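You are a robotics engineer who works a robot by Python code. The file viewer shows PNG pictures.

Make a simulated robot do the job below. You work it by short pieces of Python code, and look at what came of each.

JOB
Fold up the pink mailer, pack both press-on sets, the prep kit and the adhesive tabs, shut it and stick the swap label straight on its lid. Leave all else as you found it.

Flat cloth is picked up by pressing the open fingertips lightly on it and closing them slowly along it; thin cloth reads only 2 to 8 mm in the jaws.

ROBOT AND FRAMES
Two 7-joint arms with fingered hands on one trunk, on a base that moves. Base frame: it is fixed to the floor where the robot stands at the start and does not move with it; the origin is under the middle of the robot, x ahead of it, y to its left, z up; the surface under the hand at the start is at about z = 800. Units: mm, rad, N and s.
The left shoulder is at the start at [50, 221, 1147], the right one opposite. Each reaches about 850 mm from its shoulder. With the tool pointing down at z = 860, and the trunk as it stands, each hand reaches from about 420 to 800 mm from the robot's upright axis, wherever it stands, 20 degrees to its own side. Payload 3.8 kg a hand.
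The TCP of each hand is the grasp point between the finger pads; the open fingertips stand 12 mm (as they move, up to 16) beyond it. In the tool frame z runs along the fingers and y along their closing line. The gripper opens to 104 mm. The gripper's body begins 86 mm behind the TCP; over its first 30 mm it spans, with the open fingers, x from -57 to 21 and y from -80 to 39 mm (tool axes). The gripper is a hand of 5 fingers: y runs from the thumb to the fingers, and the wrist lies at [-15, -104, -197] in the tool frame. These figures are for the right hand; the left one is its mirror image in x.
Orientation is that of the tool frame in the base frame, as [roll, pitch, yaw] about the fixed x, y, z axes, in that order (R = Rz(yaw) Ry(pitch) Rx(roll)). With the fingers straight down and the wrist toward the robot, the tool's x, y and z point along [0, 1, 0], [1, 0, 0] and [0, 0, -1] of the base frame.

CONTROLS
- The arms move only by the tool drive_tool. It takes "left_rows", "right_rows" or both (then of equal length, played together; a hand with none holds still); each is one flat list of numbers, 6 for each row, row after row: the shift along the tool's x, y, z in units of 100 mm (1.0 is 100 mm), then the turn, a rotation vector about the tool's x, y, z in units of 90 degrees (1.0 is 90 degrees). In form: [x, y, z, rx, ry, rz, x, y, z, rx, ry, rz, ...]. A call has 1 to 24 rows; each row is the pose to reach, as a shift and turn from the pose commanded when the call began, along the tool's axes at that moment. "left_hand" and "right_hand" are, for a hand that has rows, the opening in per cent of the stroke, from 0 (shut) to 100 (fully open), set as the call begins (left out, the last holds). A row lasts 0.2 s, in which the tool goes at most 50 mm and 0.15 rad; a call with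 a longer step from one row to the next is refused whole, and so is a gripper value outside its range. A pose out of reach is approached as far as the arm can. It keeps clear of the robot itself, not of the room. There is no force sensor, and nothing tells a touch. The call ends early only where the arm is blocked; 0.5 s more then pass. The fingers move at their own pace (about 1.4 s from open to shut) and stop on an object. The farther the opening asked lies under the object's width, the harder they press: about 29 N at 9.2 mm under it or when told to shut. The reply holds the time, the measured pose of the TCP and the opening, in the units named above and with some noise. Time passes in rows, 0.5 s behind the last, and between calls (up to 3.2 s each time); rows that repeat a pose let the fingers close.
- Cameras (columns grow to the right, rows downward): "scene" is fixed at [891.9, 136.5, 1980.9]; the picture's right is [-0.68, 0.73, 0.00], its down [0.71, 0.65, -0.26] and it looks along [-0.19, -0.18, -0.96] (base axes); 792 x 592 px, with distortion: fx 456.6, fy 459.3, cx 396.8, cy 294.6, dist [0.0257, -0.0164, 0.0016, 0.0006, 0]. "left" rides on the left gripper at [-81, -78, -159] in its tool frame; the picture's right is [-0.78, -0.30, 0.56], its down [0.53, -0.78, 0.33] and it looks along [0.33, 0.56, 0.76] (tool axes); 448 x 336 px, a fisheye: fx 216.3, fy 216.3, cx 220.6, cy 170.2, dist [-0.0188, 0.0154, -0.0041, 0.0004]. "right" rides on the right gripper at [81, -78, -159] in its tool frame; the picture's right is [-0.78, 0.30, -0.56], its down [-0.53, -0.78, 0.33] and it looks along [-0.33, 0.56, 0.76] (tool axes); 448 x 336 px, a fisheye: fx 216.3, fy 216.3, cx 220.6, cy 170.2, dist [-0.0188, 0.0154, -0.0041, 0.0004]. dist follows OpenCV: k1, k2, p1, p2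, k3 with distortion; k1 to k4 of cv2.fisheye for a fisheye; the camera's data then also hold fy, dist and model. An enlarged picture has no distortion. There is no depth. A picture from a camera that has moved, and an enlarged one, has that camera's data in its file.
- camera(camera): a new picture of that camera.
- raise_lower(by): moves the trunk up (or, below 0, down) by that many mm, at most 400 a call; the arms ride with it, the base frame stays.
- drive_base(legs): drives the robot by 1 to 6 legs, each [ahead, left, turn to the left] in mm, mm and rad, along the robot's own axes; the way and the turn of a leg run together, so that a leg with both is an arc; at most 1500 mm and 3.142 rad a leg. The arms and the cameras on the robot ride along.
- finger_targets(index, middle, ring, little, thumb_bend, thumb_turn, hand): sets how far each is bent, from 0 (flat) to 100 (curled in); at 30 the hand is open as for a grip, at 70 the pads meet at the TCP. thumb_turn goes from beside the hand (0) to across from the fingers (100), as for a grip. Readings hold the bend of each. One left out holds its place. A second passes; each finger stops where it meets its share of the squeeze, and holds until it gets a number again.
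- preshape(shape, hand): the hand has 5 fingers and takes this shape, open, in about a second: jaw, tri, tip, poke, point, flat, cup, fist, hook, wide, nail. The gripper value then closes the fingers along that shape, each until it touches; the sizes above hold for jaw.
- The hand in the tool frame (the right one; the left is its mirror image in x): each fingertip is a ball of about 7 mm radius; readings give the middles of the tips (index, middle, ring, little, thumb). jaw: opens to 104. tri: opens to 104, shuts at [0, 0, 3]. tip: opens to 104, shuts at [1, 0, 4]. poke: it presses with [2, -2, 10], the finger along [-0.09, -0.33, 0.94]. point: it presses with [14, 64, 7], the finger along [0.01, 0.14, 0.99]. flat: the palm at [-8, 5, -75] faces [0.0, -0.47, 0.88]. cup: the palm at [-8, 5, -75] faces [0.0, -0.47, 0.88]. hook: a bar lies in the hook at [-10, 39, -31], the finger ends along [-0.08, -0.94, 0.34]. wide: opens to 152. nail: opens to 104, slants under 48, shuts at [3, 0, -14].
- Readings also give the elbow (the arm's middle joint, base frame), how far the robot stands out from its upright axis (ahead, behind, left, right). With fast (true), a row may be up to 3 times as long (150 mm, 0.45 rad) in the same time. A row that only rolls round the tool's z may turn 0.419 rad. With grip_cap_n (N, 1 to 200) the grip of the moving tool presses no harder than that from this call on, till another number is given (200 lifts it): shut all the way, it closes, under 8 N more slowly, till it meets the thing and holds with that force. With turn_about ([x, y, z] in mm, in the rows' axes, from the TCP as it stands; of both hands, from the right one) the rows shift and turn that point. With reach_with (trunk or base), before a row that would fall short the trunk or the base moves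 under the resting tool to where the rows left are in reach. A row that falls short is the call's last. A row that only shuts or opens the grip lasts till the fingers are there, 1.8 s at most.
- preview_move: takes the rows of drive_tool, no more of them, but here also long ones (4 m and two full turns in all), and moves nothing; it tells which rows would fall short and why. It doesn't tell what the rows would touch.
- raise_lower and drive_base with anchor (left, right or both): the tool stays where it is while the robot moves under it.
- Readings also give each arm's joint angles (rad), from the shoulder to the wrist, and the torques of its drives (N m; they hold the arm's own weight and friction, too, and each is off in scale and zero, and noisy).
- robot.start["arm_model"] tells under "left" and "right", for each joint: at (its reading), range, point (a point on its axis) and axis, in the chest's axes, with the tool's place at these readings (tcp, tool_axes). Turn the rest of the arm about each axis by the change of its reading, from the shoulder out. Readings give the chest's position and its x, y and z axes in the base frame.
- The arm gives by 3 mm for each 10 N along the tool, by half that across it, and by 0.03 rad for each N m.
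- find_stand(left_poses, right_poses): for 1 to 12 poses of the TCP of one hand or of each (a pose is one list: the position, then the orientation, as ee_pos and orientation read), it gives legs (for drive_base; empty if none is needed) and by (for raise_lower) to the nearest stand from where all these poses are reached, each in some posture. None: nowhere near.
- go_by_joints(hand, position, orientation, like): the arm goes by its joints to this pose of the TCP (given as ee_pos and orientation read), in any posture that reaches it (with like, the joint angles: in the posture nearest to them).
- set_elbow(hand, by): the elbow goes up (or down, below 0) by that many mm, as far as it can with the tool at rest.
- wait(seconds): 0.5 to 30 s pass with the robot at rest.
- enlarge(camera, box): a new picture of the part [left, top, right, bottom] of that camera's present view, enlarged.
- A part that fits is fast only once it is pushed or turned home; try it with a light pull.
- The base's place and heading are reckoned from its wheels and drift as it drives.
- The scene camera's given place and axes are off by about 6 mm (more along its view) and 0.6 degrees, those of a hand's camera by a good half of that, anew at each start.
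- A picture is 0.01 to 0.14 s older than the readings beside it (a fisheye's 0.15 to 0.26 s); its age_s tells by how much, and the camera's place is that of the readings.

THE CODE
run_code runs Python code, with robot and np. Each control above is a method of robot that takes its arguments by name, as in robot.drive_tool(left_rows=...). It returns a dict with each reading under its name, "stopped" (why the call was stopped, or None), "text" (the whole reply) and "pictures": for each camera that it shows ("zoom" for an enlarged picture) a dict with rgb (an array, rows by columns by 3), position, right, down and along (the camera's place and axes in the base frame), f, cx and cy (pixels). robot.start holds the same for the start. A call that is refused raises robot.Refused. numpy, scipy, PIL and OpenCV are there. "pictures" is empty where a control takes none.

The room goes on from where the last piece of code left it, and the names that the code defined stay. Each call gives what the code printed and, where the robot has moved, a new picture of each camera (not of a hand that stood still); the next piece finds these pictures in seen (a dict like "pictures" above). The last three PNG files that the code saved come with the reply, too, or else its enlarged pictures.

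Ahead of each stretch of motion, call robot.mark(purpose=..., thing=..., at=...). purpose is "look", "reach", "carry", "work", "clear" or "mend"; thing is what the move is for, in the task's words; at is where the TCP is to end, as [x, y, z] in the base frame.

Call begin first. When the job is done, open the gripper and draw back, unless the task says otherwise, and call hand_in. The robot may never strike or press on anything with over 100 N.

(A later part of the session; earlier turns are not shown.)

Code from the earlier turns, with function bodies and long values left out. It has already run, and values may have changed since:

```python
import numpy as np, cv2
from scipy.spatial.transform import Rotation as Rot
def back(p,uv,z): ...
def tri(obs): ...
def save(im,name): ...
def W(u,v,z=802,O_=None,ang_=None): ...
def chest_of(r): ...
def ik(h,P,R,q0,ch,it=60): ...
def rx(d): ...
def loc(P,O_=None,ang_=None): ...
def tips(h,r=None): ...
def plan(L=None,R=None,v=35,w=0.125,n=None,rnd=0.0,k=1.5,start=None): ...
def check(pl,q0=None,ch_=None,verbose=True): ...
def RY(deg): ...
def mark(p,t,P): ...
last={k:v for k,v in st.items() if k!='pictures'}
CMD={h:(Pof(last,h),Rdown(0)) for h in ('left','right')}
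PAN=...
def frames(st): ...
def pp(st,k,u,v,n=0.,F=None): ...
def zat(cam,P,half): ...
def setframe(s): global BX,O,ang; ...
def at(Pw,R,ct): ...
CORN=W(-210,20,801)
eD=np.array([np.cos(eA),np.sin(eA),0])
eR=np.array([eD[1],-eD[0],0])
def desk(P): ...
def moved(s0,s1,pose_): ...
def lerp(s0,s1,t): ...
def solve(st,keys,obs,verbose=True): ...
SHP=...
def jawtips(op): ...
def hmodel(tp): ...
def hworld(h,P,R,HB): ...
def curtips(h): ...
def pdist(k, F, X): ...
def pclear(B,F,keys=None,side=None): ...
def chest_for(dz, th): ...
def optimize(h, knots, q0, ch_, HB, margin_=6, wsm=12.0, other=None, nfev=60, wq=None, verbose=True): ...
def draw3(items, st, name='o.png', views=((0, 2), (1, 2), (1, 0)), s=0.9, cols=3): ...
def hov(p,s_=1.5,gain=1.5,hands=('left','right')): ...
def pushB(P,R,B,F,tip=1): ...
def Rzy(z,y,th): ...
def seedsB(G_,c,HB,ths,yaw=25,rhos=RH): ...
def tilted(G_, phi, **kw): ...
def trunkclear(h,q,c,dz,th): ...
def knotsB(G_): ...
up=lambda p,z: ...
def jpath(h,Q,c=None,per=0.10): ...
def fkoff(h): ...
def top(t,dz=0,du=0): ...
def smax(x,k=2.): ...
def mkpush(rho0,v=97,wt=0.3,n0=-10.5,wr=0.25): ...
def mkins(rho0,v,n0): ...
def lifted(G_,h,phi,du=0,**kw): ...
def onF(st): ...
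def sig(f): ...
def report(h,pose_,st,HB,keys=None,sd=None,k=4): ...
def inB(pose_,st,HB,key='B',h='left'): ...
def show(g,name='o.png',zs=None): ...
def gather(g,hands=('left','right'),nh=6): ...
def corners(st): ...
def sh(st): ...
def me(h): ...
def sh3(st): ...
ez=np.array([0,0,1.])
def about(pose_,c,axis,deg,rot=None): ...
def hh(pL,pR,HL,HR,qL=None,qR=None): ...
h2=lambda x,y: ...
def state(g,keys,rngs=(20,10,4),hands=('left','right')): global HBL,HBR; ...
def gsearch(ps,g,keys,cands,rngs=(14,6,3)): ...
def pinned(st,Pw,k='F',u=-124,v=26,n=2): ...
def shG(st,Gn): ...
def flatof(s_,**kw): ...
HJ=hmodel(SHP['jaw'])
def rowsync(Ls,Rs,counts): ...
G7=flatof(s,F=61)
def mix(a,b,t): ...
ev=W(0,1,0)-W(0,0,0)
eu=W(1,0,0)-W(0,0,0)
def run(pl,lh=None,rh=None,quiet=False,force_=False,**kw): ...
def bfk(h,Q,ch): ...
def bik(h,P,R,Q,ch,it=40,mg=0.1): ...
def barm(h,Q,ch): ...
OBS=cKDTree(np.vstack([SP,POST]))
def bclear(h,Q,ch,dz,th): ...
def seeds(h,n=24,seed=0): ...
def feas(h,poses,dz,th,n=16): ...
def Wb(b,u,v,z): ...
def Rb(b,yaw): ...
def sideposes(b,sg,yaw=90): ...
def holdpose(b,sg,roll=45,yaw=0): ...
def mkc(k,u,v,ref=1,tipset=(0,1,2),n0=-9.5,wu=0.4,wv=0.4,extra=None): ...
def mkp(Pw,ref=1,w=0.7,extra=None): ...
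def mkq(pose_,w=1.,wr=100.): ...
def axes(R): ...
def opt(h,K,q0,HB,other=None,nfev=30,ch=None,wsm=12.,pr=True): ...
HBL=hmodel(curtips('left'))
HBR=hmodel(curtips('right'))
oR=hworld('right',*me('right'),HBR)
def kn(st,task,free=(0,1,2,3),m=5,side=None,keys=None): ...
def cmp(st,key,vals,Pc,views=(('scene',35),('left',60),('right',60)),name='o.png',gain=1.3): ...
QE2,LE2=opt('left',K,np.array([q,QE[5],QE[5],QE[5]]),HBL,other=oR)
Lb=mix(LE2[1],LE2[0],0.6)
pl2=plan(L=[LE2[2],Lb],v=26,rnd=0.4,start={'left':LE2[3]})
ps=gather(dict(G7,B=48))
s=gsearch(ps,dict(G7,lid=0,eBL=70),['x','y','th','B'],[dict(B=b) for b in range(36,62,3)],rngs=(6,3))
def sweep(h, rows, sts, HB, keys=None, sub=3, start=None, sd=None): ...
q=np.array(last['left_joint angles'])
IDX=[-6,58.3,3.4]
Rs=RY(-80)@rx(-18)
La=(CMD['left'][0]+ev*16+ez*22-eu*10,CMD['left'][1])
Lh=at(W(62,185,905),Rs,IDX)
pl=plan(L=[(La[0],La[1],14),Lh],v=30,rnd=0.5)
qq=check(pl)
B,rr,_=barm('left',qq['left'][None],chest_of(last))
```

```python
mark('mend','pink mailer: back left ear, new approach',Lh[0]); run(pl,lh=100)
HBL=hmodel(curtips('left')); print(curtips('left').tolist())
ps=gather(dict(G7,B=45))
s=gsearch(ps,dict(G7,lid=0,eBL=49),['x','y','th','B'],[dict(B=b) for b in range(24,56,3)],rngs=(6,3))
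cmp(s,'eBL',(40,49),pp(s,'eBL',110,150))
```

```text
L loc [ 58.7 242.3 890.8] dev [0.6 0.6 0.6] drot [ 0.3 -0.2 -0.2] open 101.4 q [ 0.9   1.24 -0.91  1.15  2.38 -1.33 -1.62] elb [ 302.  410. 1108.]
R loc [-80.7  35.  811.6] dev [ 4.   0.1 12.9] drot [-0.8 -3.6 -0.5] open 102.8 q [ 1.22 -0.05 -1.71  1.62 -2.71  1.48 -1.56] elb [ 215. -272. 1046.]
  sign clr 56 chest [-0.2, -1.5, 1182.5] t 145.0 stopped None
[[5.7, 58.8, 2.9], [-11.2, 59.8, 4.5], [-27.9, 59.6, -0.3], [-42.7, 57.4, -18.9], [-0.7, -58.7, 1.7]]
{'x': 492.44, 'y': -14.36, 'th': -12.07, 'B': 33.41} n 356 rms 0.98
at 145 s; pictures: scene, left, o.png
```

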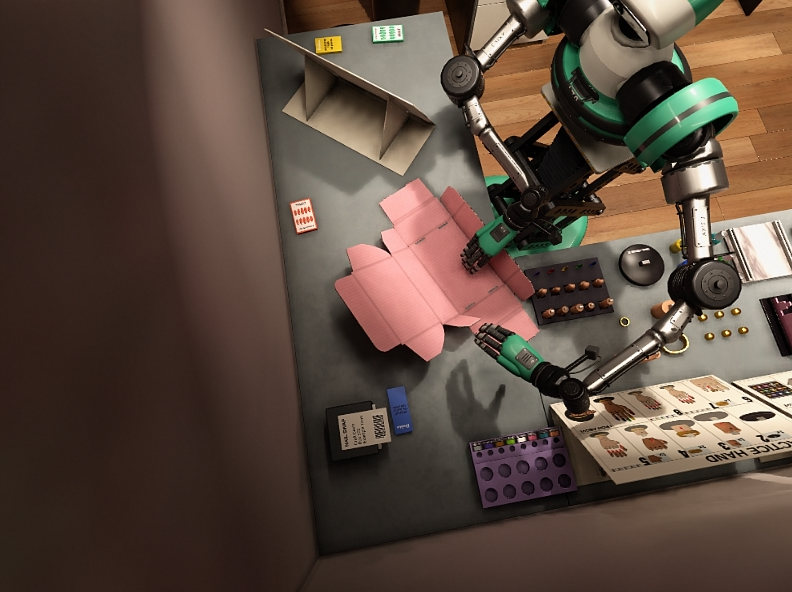

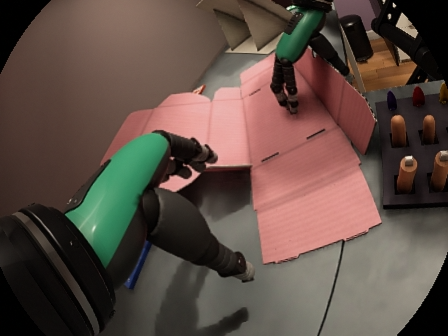

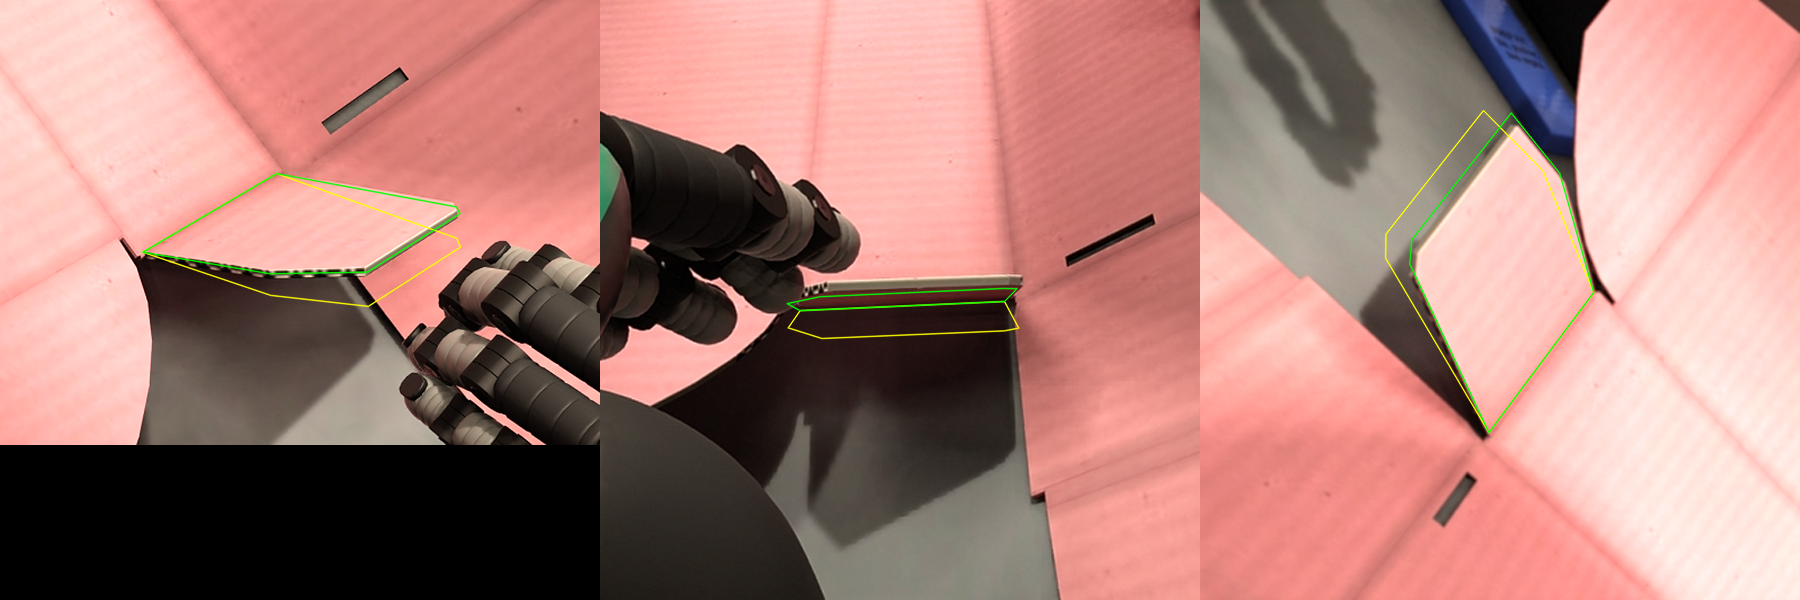

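```python
G7.update(B=33.4,eBL=50); q=np.array(last['left_joint angles']); sdE={'eBL':-1}
ts=(0,1,2)
K=[kn(G7,mkq(CMD['left'],0.5,40)),
   kn(dict(G7,eBL=44),mkc('eBL',112,172,ref=1,tipset=ts,n0=-14,wu=.2,wv=.3),side=sdE,m=1),
   kn(dict(G7,eBL=66),mkc('eBL',114,171,ref=1,tipset=ts,wu=.2,wv=.3),side=sdE,m=0),
   kn(dict(G7,eBL=94),mkc('eBL',114,169,ref=1,tipset=ts,wu=.2,wv=.3),side=sdE,m=1),
   kn(dict(G7,eBL=123),mkc('eBL',114,168,ref=1,tipset=ts,wu=.2,wv=.3),side=sdE,m=1)]
QE3,LE3=opt('left',K,q,HBL,other=oR)
for k,p_ in zip(K,LE3): print(inB(p_,k['st'],HBL,'eBL')[:4].round().tolist())
print(sweep('left',LE3[:2],G7,HBL,sd=sdE)); print(hh(LE3[-1],me('right'),HBL,HBR))
draw3([(K[i]['st'],[hworld('left',*LE3[i],HBL),oR]) for i in (1,4)],G7)
```

```text
cost 15
[59.0, 242.0, 889.0] y [0.17, -0.94, 0.3] z [0.05, -0.3, -0.95] tip1 [81.0, 186.0, 903.0] th [50.0, 296.0, 870.0] ['1:eBL 28', '2:eBL 34', '0:eBL 35'] zmin 862 m 0.56
[62.0, 231.0, 832.0] y [0.24, -0.93, 0.28] z [0.03, -0.28, -0.96] tip1 [87.0, 176.0, 844.0] th [49.0, 285.0, 814.0] ['10:eBL 2', '15:eBL 4', '0:eBL 4'] zmin 807 m 0.59
[63.0, 205.0, 846.0] y [0.18, -0.92, 0.33] z [0.03, -0.33, -0.94] tip1 [85.0, 151.0, 861.0] th [53.0, 259.0, 825.0] ['10:eBL -0', '0:eBL 0', '15:eBL 2'] zmin 817 m 0.57
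[60.0, 177.0, 852.0] y [0.13, -0.92, 0.38] z [0.01, -0.38, -0.92] tip1 [79.0, 122.0, 870.0] th [53.0, 230.0, 828.0] ['1:eBL 1', '0:eBL 1', '16:eBL 3'] zmin 820 m 0.55
[61.0, 149.0, 846.0] y [0.11, -0.9, 0.41] z [0.0, -0.41, -0.91] tip1 [79.0, 94.0, 867.0] th [55.0, 202.0, 821.0] ['2:eBL 1', '1:eBL 1', '0:eBL 7'] zmin 813 m 0.55
[[122.0, 229.0, 5.0], [135.0, 222.0, -3.0], [151.0, 221.0, -10.0], [171.0, 233.0, -14.0]]
[[95.0, 184.0, -13.0], [108.0, 178.0, -23.0], [123.0, 178.0, -30.0], [144.0, 191.0, -33.0]]
[[102.0, 178.0, -9.0], [115.0, 169.0, -15.0], [131.0, 165.0, -22.0], [151.0, 175.0, -29.0]]
[[102.0, 178.0, -10.0], [115.0, 167.0, -10.0], [131.0, 161.0, -14.0], [152.0, 166.0, -25.0]]
[[100.0, 178.0, -16.0], [113.0, 169.0, -10.0], [129.0, 161.0, -10.0], [149.0, 159.0, -22.0]]
['1:eBL 28', '4:iL 7']
('d 88 L0 R8', [62.0, 94.0, 868.0], [-28.0, 46.0, 846.0])
at 145 s; pictures: o.png
```

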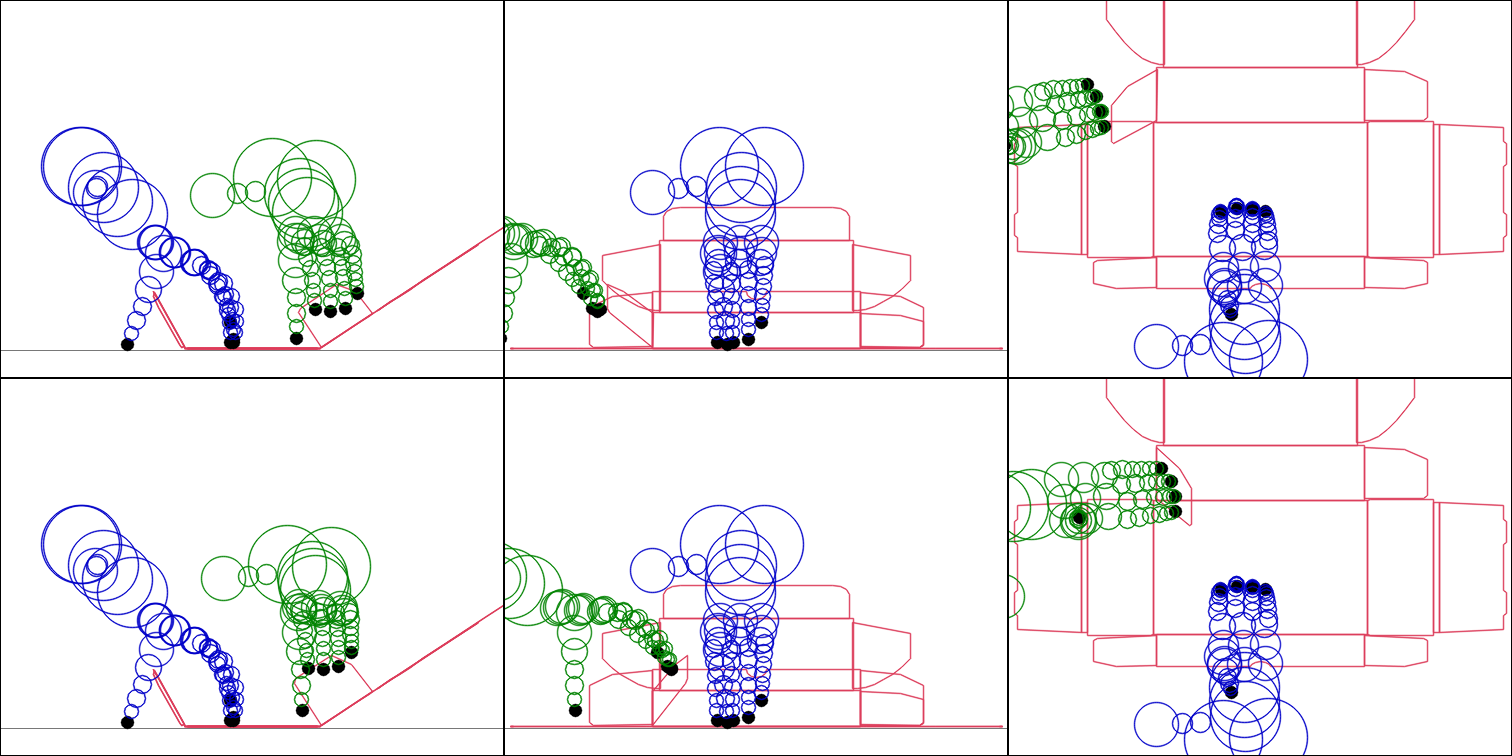

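```python
L1=(LE3[1][0]+ez*8+ev*2,LE3[1][1]); Lb=(LE3[2][0]+ev*22+ez*4,LE3[2][1])
pl=plan(L=[L1,LE3[2],LE3[3],LE3[4]],v=26,rnd=0.4); pl2=plan(L=[LE3[3],Lb],v=28,rnd=0.4,start={'left':LE3[4]})
print(sweep('left',pl['left'][:4],G7,HBL,sd=sdE))
pl={'left':pl['left']+pl2['left']}; check(pl)
mark('work','pink mailer: crease back left ear',LE3[4][0]); run(pl,quiet=True)
ps=gather(dict(G7,B=30))
s=gsearch(ps,dict(G7,lid=0,eBL=70),['x','y','th','B'],[dict(B=b) for b in range(18,46,3)],rngs=(6,3))
cmp(s,'eBL',(62,76,87),pp(s,'eBL',110,150)); print(report('left',me('left'),dict(s,eBL=62),HBL))
```

```text
['1:eBL 23', '1:eBL 12', '0:eBL 3', '0:eBL -17']
n 12 errL 0.0 margL 0.45 errR 0.0 margR 0.20 | hands 86 sign 55 wall 183 
  qL [ 0.87  1.15 -0.93  1.06  2.39 -1.31 -1.66] [ 310.  391. 1089.] 
  qR [ 1.2  -0.06 -1.71  1.58 -2.66  1.45 -1.59] [ 213. -271. 1042.]
{'x': 492.15, 'y': -14.35, 'th': -11.98, 'B': 33.11} n 330 rms 1.08
['0:eBL 13', '16:eBL 16', '10:eBL 16', '15:eBL 18']
at 148 s; pictures: scene, left, o.png
```

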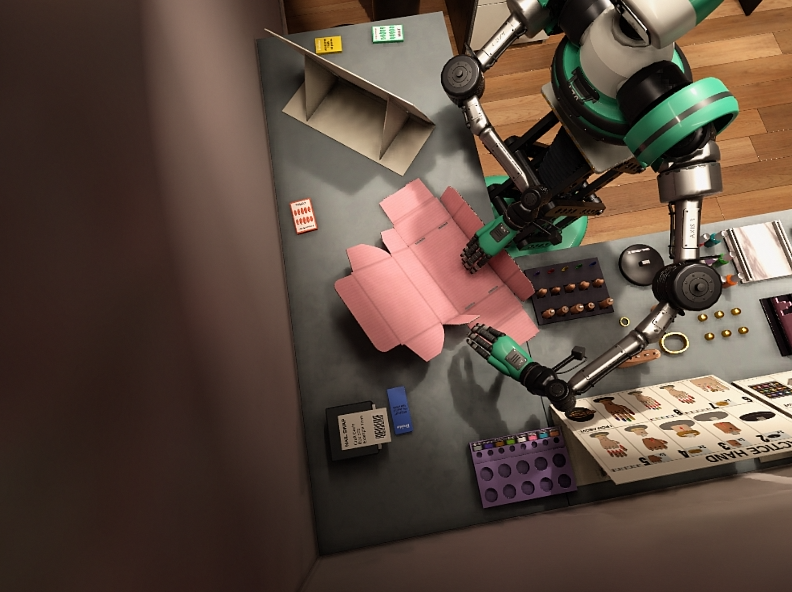

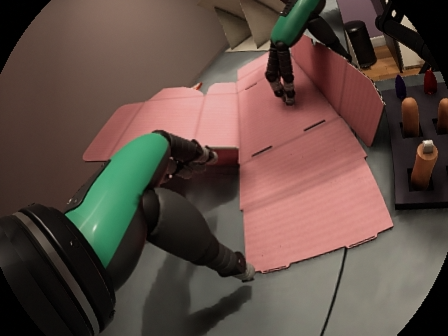

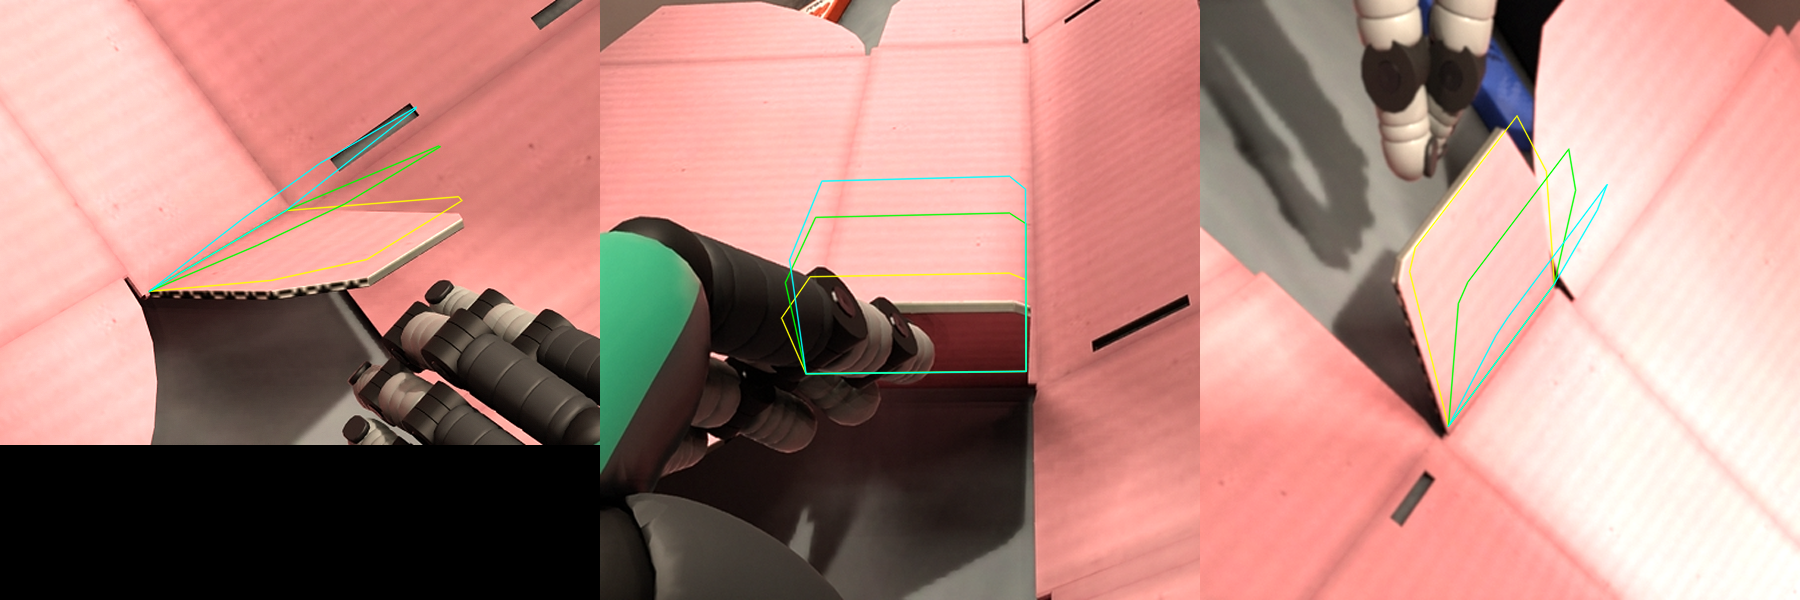

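```python
G7.update(B=33.2,eBL=57)
Pt=np.array([420,225,830.]); o=[zat('scene',Pt,45),zat('left',Pt,60),zat('right',Pt,70)]; oz=o
print([p['rgb'].shape for p in o])
save(np.hstack([cv2.resize(np.clip(p['rgb']*1.5,0,255).astype('uint8'),(p['rgb'].shape[1],p['rgb'].shape[0]))[:588] if p['rgb'].shape[0]>=588 else np.pad(np.clip(p['rgb']*1.5,0,255).astype('uint8'),((0,588-p['rgb'].shape[0]),(0,0),(0,0))) for p in o]),'o.png')
```

```text
[(588, 792, 3), (448, 448, 3), (448, 448, 3)]
at 148 s; pictures: o.png
```

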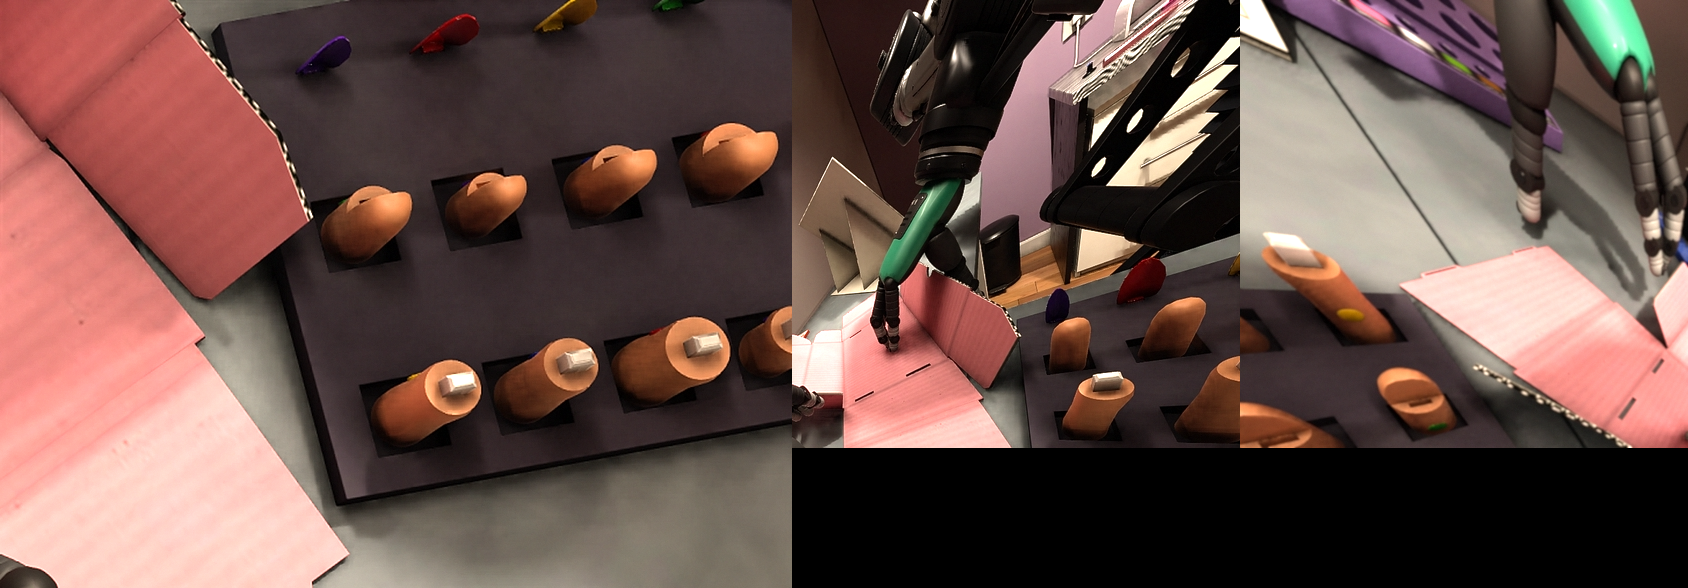

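```python
for nm,ob in (('rowA1',[(oz[0],(385,200)),(oz[1],(1072-792,322)),(oz[2],(1402-1240,377))]),('rowB1',[(oz[0],(458,381)),(oz[1],(1108-792,378)),(oz[2],(1292-1240,243))]),('nail1',[(oz[0],(338,45)),(oz[1],(1060-792,293))]),
              ('rowA2',[(oz[0],(505,183)),(oz[1],(1188-792,303))])):
    X,r=tri(ob); print(nm,X.round(),loc(X).round(),r)
print(loc(back(oz[0],[(338,503),(212,28)],801)).round())
```

```text
rowA1 [403. 202. 843.] [-132.  194.  843.] [1.6 2.6 1.1]
rowB1 [436. 252. 849.] [-111.  249.  849.] [1.1 2.9 1.8]
nail1 [371. 162. 835.] [-156.  148.  835.] [1.5 1.5]
rowA2 [372. 227. 837.] [-168.  211.  837.] [2.6 2.6]
[[ -76.  257.  801.]
 [-141.  118.  801.]]
at 148 s; pictures: none, as the robot has not moved
```

```python
src='''
TRAYP=np.array([np.r_[CORN[:2]+eR[:2]*a+eD[:2]*d,z] for a in (-70,-115,-172) for d in np.arange(-66,-240,-12.) for z in (825,842)])
def trayclear(B): return (np.linalg.norm(B[:,None,:3]-TRAYP[None],axis=2)-B[:,3:4]-11).min()
def obsclear(h,rows,HB,q0=None,ch=None):
    ch=ch or chest_of(last); q=np.array(last[h+'_joint angles'] if q0 is None else q0); o=[];t=[];zm=[]
    for P,R in rows:
        q,e=ik(h,P,R,q,ch); B,rr,_=barm(h,q[None],ch); H=hworld(h,P,R,HB); A=np.vstack([np.c_[B[0],rr],H])
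        o.append((OBS.query(A[:,:3])[0]-A[:,3]).min()); t.append(trayclear(A)); zm.append((A[:,2]-A[:,3]).min())
    return 'sign/poster %.0f tray %.0f zmin %.0f'%(min(o),min(t),min(zm))
'''
open('lib9.py','w').write(src); exec(src)
print(desk(np.array([403,202,843.])),desk(np.array([436,252,849.])),desk(np.array([371,162,835.])))
dG=eu*50; G8=dict(G7,x=G7['x']+dG[0],y=G7['y']+dG[1]); HS=hmodel(SHP['shut'])
Rp8=(me('right')[0]+dG,me('right')[1]); oR8=hworld('right',*Rp8,HBR)
setframe(G8)
sdF={'eFL':-1}; trayB=np.c_[TRAYP,np.full(len(TRAYP),11.)]; oth=np.vstack([oR8,trayB])
def pf(e_,d,rho,n0=-9.5,w=.3): return mkc('eFL',-74.5-rho,115+d,ref=1,tipset=(0,1,2),n0=n0,wu=w,wv=w)
K=[kn(dict(G8,eFL=-3),pf(0,48,54,n0=-20),side=sdF,m=6),kn(dict(G8,eFL=25,F=64),pf(0,50,54),side=sdF,m=0),kn(dict(G8,eFL=60,F=64),pf(0,50,52),side=sdF,m=0),
   kn(dict(G8,eFL=95),pf(0,50,50),side=sdF,m=0),kn(dict(G8,eFL=130,F=58),pf(0,48,48),side=sdF,m=0)]
q=ik('left',W(-110,170,865),RY(-55)@rx(-30),last['left_joint angles'],chest_of(last))[0]
QF,LF=opt('left',K,q,HS,other=oth)
print(QF.round(2)); print([hh(p_,Rp8,HS,HBR,q)[0] for p_ in LF])
draw3([(K[i]['st'],[hworld('left',*LF[i],HS),oR8]) for i in (0,4)],G8)
```

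```text
[-114.19  -66.64] [-173.99  -70.27] [-62.99 -68.21]
cost 11
[-137.0, 159.0, 853.0] y [0.96, 0.12, 0.23] z [0.26, -0.57, -0.78] tip1 [-128.0, 167.0, 846.0] th [-145.0, 157.0, 849.0] ['15:eFL 5', '16:eFL 6', '21:eFL 9'] zmin 832 m 0.12
[-104.0, 160.0, 863.0] y [0.95, 0.01, 0.31] z [0.27, -0.52, -0.81] tip1 [-94.0, 167.0, 857.0] th [-112.0, 158.0, 858.0] ['10:eFL -0', '0:eFL -0', '16:eFL 1'] zmin 845 m 0.14
[-80.0, 151.0, 870.0] y [0.93, -0.1, 0.36] z [0.27, -0.49, -0.83] tip1 [-68.0, 158.0, 865.0] th [-87.0, 151.0, 864.0] ['0:eFL -0', '10:eFL 1', '9:eFL 8'] zmin 854 m 0.16
[-67.0, 128.0, 876.0] y [0.89, -0.23, 0.39] z [0.25, -0.47, -0.85] tip1 [-54.0, 134.0, 872.0] th [-74.0, 129.0, 870.0] ['0:eFL -0', '10:eFL 3', '4:eFL 8'] zmin 863 m 0.18
[-71.0, 97.0, 875.0] y [0.84, -0.36, 0.39] z [0.2, -0.47, -0.86] tip1 [-58.0, 101.0, 872.0] th [-78.0, 99.0, 869.0] ['4:eFL -0', '0:eFL -0', '34:eFL 2'] zmin 862 m 0.20
[[ 1.81  2.08 -2.44  2.31  2.74  0.1  -1.  ]
 [ 1.84  1.97 -2.4   2.24  2.72  0.09 -1.02]
 [ 1.86  1.87 -2.38  2.19  2.7   0.07 -1.05]
 [ 1.88  1.77 -2.37  2.17  2.69  0.05 -1.07]
 [ 1.88  1.68 -2.37  2.16  2.67  0.01 -1.1 ]]
['d 57 L29 R49', 'd 49 L49 R49', 'd 33 L49 R49', 'd 20 L49 R49', 'd 12 L49 R49']
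at 148 s; pictures: o.png
```

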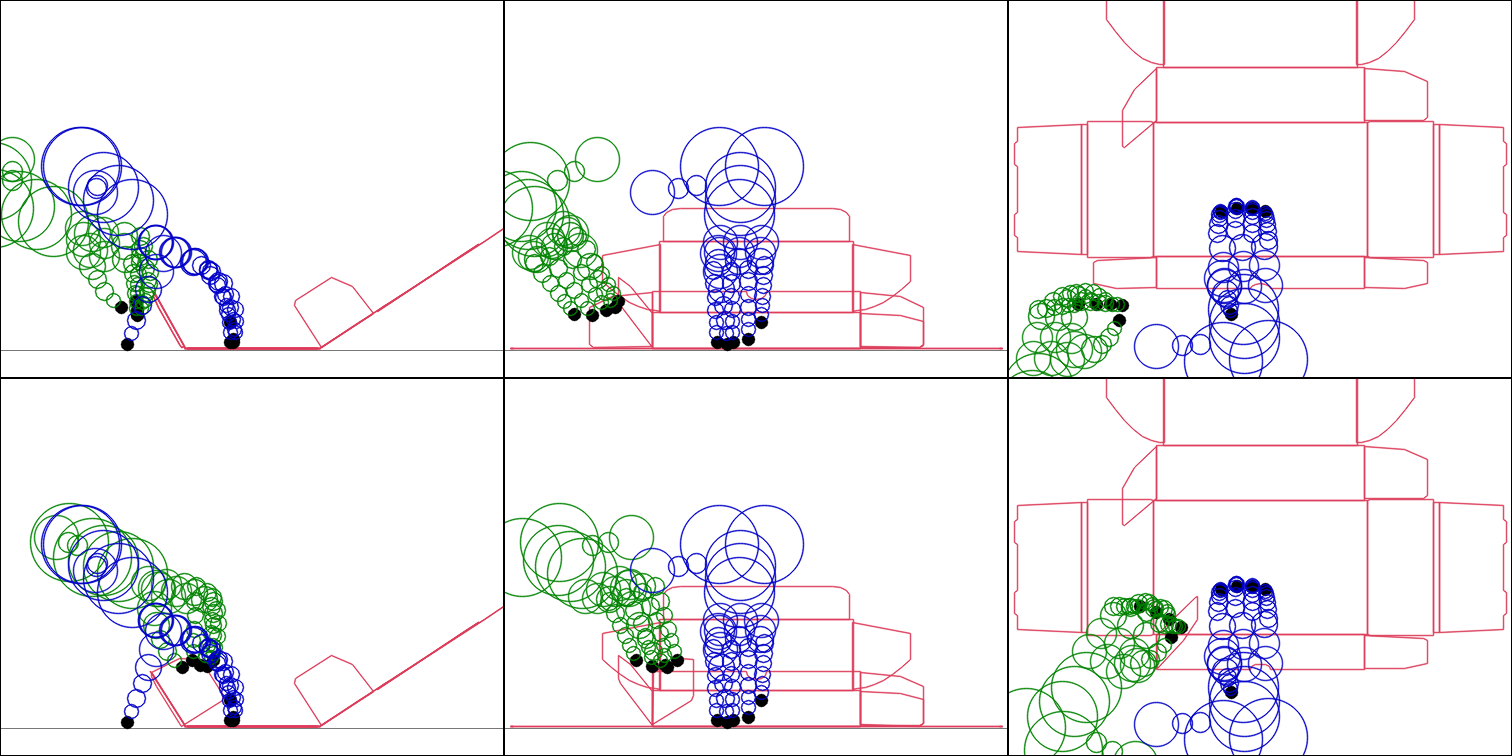

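```python
def ori(Rt,w=25.): return lambda P,R,B,F: w*Rot.from_matrix(R@Rt.T).as_rotvec()
def pf(d,rho,ref,n0=-9.5,w=.3,Rt=None): return mkc('eFL',-74.5-rho,115+d,ref=ref,tipset=(0,1,2,3),n0=n0,wu=w,wv=w,extra=ori(Rt) if Rt is not None else None)
K=[kn(dict(G8,eFL=-3),pf(42,52,2,n0=-18,Rt=RY(-55)@rx(5)),side=sdF,m=6),kn(dict(G8,eFL=25,F=64),pf(48,52,2,Rt=RY(-58)@rx(3)),side=sdF,m=0),kn(dict(G8,eFL=60,F=64),pf(55,50,2,Rt=RY(-65)@rx(-3)),side=sdF,m=0),
   kn(dict(G8,eFL=95),pf(48,50,1,Rt=RY(-72)@rx(-10)),side=sdF,m=0),kn(dict(G8,eFL=132,F=58),pf(48,48,1,Rt=RY(-80)@rx(-16)),side=sdF,m=0)]
q=ik('left',W(-130,210,865),RY(-65),last['left_joint angles'],chest_of(last))[0]
QF,LF=opt('left',K,q,HBL,other=oth)
print(QF.round(2)); print([hh(p_,Rp8,HBL,HBR,q)[0] for p_ in LF]); print(obsclear('left',LF,HBL))
for k,p_ in zip(K,LF): print(inB(p_,k['st'],HBL,'eFL')[:4].round().tolist())
draw3([(K[i]['st'],[hworld('left',*LF[i],HBL),np.vstack([oR8,trayB])]) for i in (0,4)],G8)
```

```text
cost 42
[-192.0, 193.0, 843.0] y [0.5, -0.85, -0.12] z [-0.16, 0.05, -0.99] tip1 [-153.0, 147.0, 830.0] th [-221.0, 243.0, 849.0] ['28:eFL 6', '3:eFL 8', '27:eFL 8'] zmin 823 m 0.30
[-150.0, 216.0, 863.0] y [0.46, -0.88, -0.1] z [-0.08, 0.08, -0.99] tip1 [-113.0, 169.0, 852.0] th [-176.0, 268.0, 868.0] ['3:eFL 7', '22:eFL 10', '21:eFL 10'] zmin 845 m 0.41
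[-110.0, 196.0, 868.0] y [0.4, -0.91, 0.01] z [0.0, -0.01, -1.0] tip1 [-76.0, 146.0, 864.0] th [-133.0, 250.0, 865.0] ['16:eFL -0', '22:eFL 0', '15:eFL 0'] zmin 857 m 0.51
[-87.0, 178.0, 869.0] y [0.33, -0.94, 0.11] z [0.05, -0.1, -0.99] tip1 [-56.0, 125.0, 871.0] th [-106.0, 233.0, 861.0] ['0:eFL -0', '10:eFL 1', '16:eFL 4'] zmin 853 m 0.59
[-83.0, 152.0, 863.0] y [0.23, -0.95, 0.19] z [0.05, -0.19, -0.98] tip1 [-58.0, 97.0, 870.0] th [-96.0, 208.0, 850.0] ['0:eFL -0', '10:eFL 4', '1:eFL 11'] zmin 843 m 0.52
[[ 0.51  1.89 -1.02  2.21  2.05 -0.55 -0.83]
 [ 0.55  1.86 -0.96  2.11  2.11 -0.64 -0.96]
 [ 0.58  1.74 -0.93  2.    2.19 -0.68 -1.11]
 [ 0.6   1.64 -0.91  1.91  2.27 -0.73 -1.25]
 [ 0.61  1.54 -0.9   1.85  2.34 -0.79 -1.39]]
['d 33 L35 R49', 'd 43 L5 R49', 'd 51 L5 R49', 'd 57 L9 R29', 'd 32 L16 R5']
sign/poster 186 tray 11 zmin 823
[[-146.0, 143.0, -65.0], [-136.0, 150.0, -53.0], [-132.0, 158.0, -38.0], [-139.0, 166.0, -17.0]]
[[-145.0, 147.0, -43.0], [-136.0, 158.0, -35.0], [-133.0, 172.0, -24.0], [-143.0, 187.0, -9.0]]
[[-138.0, 138.0, -16.0], [-130.0, 153.0, -14.0], [-128.0, 170.0, -12.0], [-139.0, 191.0, -10.0]]
[[-134.0, 150.0, -9.0], [-125.0, 163.0, -15.0], [-122.0, 178.0, -22.0], [-132.0, 197.0, -33.0]]
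[[-133.0, 156.0, -9.0], [-123.0, 164.0, -20.0], [-119.0, 173.0, -34.0], [-127.0, 182.0, -55.0]]
at 148 s; pictures: o.png
```

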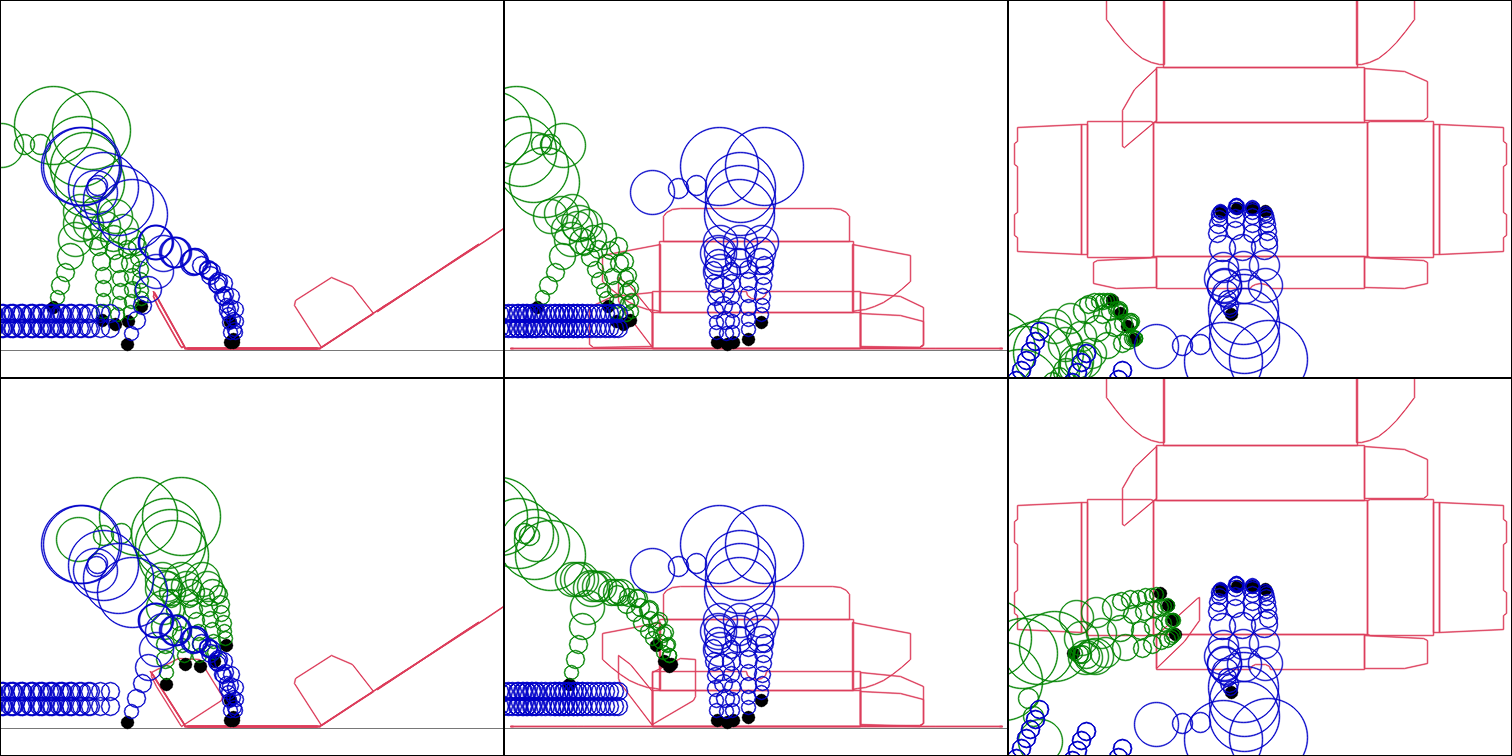

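```python
RNG=[28,59,0]
k0=at(W(-129,163,851),RY(-45)@rx(12),RNG); k1=at(W(-92,165,856),RY(-50)@rx(9),RNG); k2=at(W(-62,160,864),RY(-60)@rx(3),RNG)
for p_,st in ((k0,dict(G8,eFL=-3)),(k1,dict(G8,eFL=25,F=63)),(k2,dict(G8,eFL=55,F=63))): print(report('left',p_,st,HBL,k=3),inB(p_,st,HBL,'eFL')[:4].round().tolist())
up1=(CMD['left'][0]+ez*50+ev*15-eu*15,mix(CMD['left'],k0,0.3)[1]); up2=(k0[0]+ez*42,k0[1])
Rr0=(CMD['right'][0]+ez*7,CMD['right'][1]); Rr1=(Rr0[0]+eu*54,Rr0[1]); Rr2=(CMD['right'][0]+eu*50+ez*2,Rr0[1])
plA=plan(L=[up1,up2],R=[(Rr0[0],Rr0[1],7),(Rr1[0],Rr1[1],14),(Rr2[0],Rr2[1],7)],v=38,rnd=0.6); qq=check(plA)
print(obsclear('left',plA['left'],HBL)); print(sweep('left',plA['left'],[G7,G8],HBL))
print([hh(a,b,HBL,HBR)[0] for a,b in zip(plA['left'],plA['right'])])
plB=plan(L=[k0,k1,k2,LF[3],LF[4]],v=24,rnd=0.4,start={'left':up2}); print(obsclear('left',plB['left'],HBL,qq['left']))
print(loc(tips('right')).round().tolist(),desk(tips('right')[4]))
```

```text
['3:eFL 6', '22:eFL 8', '21:eFL 10'] [[-152.0, 142.0, -46.0], [-145.0, 153.0, -35.0], [-143.0, 164.0, -21.0], [-154.0, 172.0, -2.0]]
['22:eFL -3', '21:eFL -2', '3:eFL -1'] [[-139.0, 134.0, -27.0], [-131.0, 148.0, -21.0], [-130.0, 164.0, -13.0], [-141.0, 180.0, 1.0]]
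['15:eFL -3', '16:eFL 1', '22:eFL 1'] [[-134.0, 141.0, -17.0], [-126.0, 155.0, -16.0], [-123.0, 173.0, -14.0], [-134.0, 193.0, -10.0]]
n 9 errL 0.0 margL 0.08 errR 0.0 margR 0.20 | hands -16 sign 56 wall 191 
  qL [ 0.65  2.03 -0.94  2.43  1.65 -0.62 -0.14] [ 174.  459. 1283.] 
  qR [ 1.23 -0.09 -1.67  1.41 -2.62  1.34 -1.7 ] [ 219. -262. 1052.]
sign/poster 65 tray 46 zmin 831
['0:eBL 9', '0:eBL 15', '1:eBL 26', '1:eBL 35', '1:eBL 42', '0:eFL 35', '1:eFL 23', '1:eFL 20', '0:eFL 19']
['d 147 L0 R7', 'd 152 L0 R6', 'd 146 L0 R6', 'd 121 L0 R5', 'd 101 L0 R5', 'd 62 L5 R49', 'd 24 L5 R49', 'd -2 L5 R49', 'd -9 L5 R49']
sign/poster 187 tray 10 zmin 840
[[-75.0, 43.0, 810.0], [-71.0, 26.0, 810.0], [-71.0, 9.0, 814.0], [-74.0, -6.0, 833.0], [-190.0, 32.0, 808.0]] [34.93 -5.98]
at 148 s; pictures: none, as the robot has not moved
```

```python
k0=at(W(-134,160,847),RY(-60)@rx(11),RNG); k1=at(W(-96,164,853),RY(-62)@rx(8),RNG); k2=at(W(-62,162,863),RY(-66)@rx(1),RNG)
for p_,st in ((k0,dict(G8,eFL=-3)),(k1,dict(G8,eFL=25,F=63)),(k2,dict(G8,eFL=55,F=63))): print(report('left',p_,st,HBL,k=3),inB(p_,st,HBL,'eFL')[:4].round().tolist(),hh(p_,Rp8,HBL,HBR)[0])
up1=(CMD['left'][0]+ez*36+ev*30-eu*20,mix(CMD['left'],k0,0.35)[1]); up2=(k0[0]+ez*32+ev*44+eu*10,k0[1])
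plA=plan(L=[up1,up2],R=[(Rr0[0],Rr0[1],7),(Rr1[0],Rr1[1],14),(Rr2[0],Rr2[1],7)],v=38,rnd=0.6); qq=check(plA)
print(obsclear('left',plA['left'],HBL)); print(sweep('left',plA['left'],[G7,G8],HBL))
print([hh(a,b,HBL,HBR)[0] for a,b in zip(plA['left'],plA['right'])])
plB=plan(L=[k0,k1,k2,LF[3],LF[4]],v=24,rnd=0.3,start={'left':up2}); print(obsclear('left',plB['left'],HBL,qq['left']))
print([hh(a,Rp8,HBL,HBR,qq['left'])[0] for a in plB['left']]); print(sweep('left',plB['left'][:5],dict(G8,eFL=-3),HBL,start=up2))
```

```text
['3:eFL 4', '28:eFL 9', '21:eFL 14'] [[-154.0, 147.0, -56.0], [-145.0, 154.0, -44.0], [-142.0, 161.0, -28.0], [-152.0, 166.0, -7.0]] d 20 L35 R49
['3:eFL -5', '21:eFL -2', '22:eFL 2'] [[-140.0, 135.0, -36.0], [-131.0, 147.0, -28.0], [-129.0, 160.0, -17.0], [-140.0, 175.0, -1.0]] d 34 L35 R49
['15:eFL 0', '22:eFL 3', '21:eFL 4'] [[-134.0, 142.0, -22.0], [-125.0, 156.0, -19.0], [-122.0, 173.0, -16.0], [-133.0, 194.0, -11.0]] d 56 L5 R49
n 8 errL 0.1 margL 0.29 errR 0.0 margR 0.20 | hands 35 sign 56 wall 189 
  qL [ 0.69  2.01 -1.05  2.22  2.03 -0.68 -0.86] [ 173.  463. 1273.] 
  qR [ 1.23 -0.09 -1.67  1.41 -2.62  1.34 -1.7 ] [ 219. -262. 1052.]
sign/poster 63 tray 26 zmin 830
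['0:eBL 10', '0:eBL 19', '1:eBL 36', '1:eBL 46', '0:eFL 36', '0:eFL 22', '0:eFL 21', '0:eFL 16']
['d 148 L0 R7', 'd 155 L0 R6', 'd 148 L0 R6', 'd 132 L0 R5', 'd 97 L5 R49', 'd 64 L5 R49', 'd 47 L5 R49', 'd 43 L5 R49']
sign/poster 187 tray 7 zmin 838
['d 38 L5 R49', 'd 28 L5 R49', 'd 21 L35 R49', 'd 24 L35 R49', 'd 35 L35 R49', 'd 48 L5 R49', 'd 56 L5 R49', 'd 58 L9 R29', 'd 39 L16 R5', 'd 32 L16 R5']
['2:eFL 26', '2:eFL 15', '3:eFL 5', '22:eFL -5', '16:eFL -8']
at 148 s; pictures: none, as the robot has not moved
```

```python
mark('carry','pink mailer: slide clear of the tray',Rr2[0]); run(plA)
s=state(dict(G8),['x','y','th','B'],rngs=(12,5,3))
print(loc([s['x'],s['y'],803]),inB(me('right'),s,HBR,'base','right').round().tolist())
cmp(s,'F',(55,61,68,76),pp(s,'eFL',-140,140),views=(('scene',45),('left',70),('right',70)))
```

```text
L loc [-176.3  240.3  890.1] dev [ 0.8  0.1 -0.2] drot [ 0.1  0.1 -0.1] open 103.1 q [ 0.77  1.99 -1.1   2.22  1.99 -0.72 -0.83] elb [ 173.  467. 1263.]
R loc [-82.3  37.5 811.2] dev [ 2.4  2.6 10.5] drot [-0.5 -2.9  0.4] open 97.6 q [ 1.25 -0.08 -1.68  1.45 -2.65  1.35 -1.66] elb [ 222. -261. 1059.]
  sign clr 58 chest [0.3, -0.2, 1183.4] t 150.7 stopped None
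{'x': 542.89, 'y': -21.53, 'th': -12.01, 'B': 33.5} n 479 rms 0.86
[  0.65   3.65 803.  ] [[-29.0, 43.0, 5.0], [-17.0, 27.0, 7.0], [-23.0, 9.0, 9.0], [-26.0, -6.0, 28.0], [-142.0, 30.0, 7.0]]
at 151 s; pictures: scene, right, left, o.png
```

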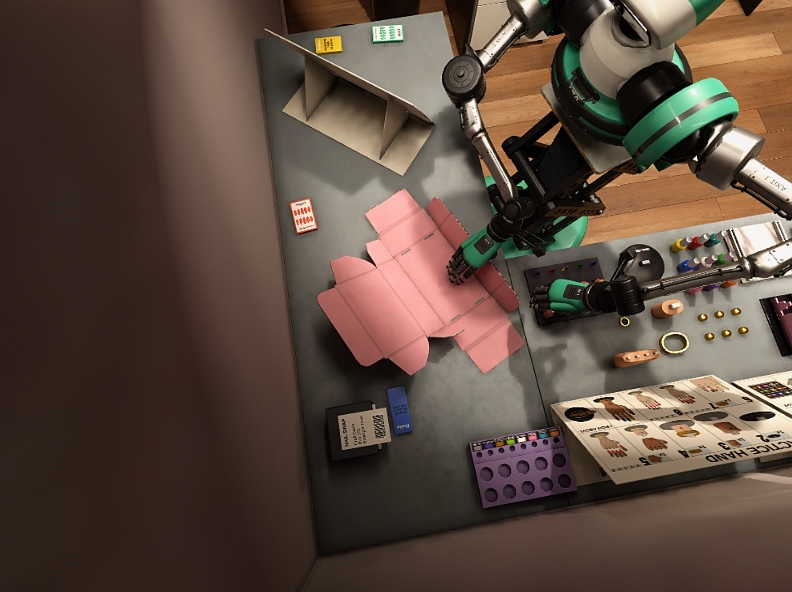

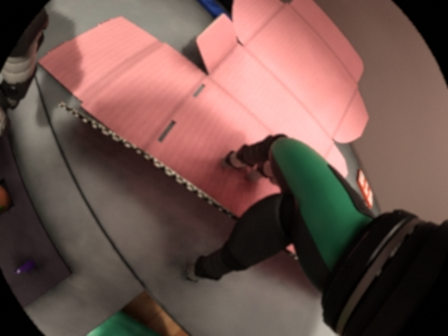

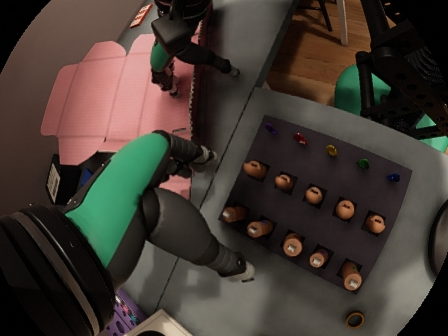

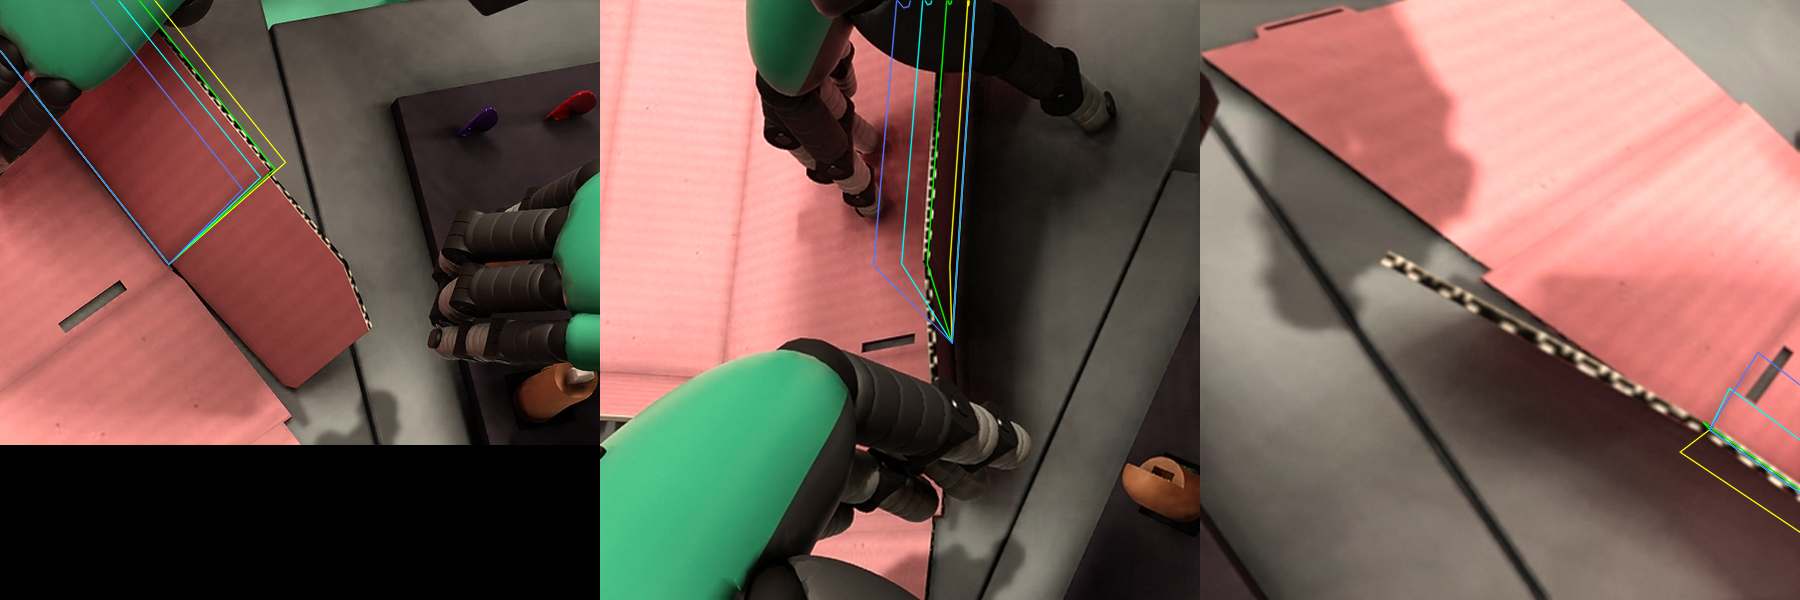

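```python
G9=dict(G8,x=s['x'],y=s['y'],th=s['th'],B=s['B']); mv=lambda p_:moved(G8,G9,p_)
kk=[mv(p_) for p_ in (k0,k1,k2,LF[3],LF[4])]; setframe(G9)
Lb=(kk[4][0]+ev*85+ez*22+eu*8,RY(-80)@rx(-12))
pl=plan(L=kk,v=24,rnd=0.3); pl2=plan(L=[(kk[3][0]+ez*2,kk[4][1]),Lb],v=30,rnd=0.4,start={'left':kk[4]}); pl={'left':pl['left']+pl2['left']}
check(pl); print(obsclear('left',pl['left'],HBL))
mark('work','pink mailer: fold front left ear',kk[4][0]); run(pl)
s=state(dict(G9,eFL=65),['x','y','th','B'],rngs=(6,3))
cmp(s,'eFL',(55,65,75),pp(s,'eFL',-110,150),views=(('scene',35),('left',70),('right',70)))
```

```text
n 15 errL 0.0 margL 0.22 errR 0.0 margR 0.26 | hands 13 sign 59 wall 229 
  qL [ 0.82  1.59 -1.08  1.6   2.51 -1.08 -1.64] [ 244.  456. 1173.] 
  qR [ 1.24 -0.09 -1.68  1.41 -2.61  1.34 -1.69] [ 220. -263. 1054.]
sign/poster 117 tray 8 zmin 837
L loc [-74.7 237.5 887.2] dev [0.1 0.2 1.9] drot [ 0.3 -0.1  0.1] open 100.9 q [ 0.8   1.58 -1.04  1.6   2.5  -1.08 -1.62] elb [ 245.  458. 1174.]
R loc [-85.   30.9 814.2] dev [ 0.4 -0.3 13.5] drot [-0.8 -3.  -0.4] open 96.2 q [ 1.25 -0.09 -1.68  1.45 -2.65  1.37 -1.65] elb [ 222. -266. 1056.]
  sign clr 60 chest [-2.1, -1.5, 1183.2] t 154.2 stopped None
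{'x': 548.37, 'y': -22.39, 'th': -11.38, 'B': 32.36} n 149 rms 0.93
at 155 s; pictures: scene, left, o.png
```

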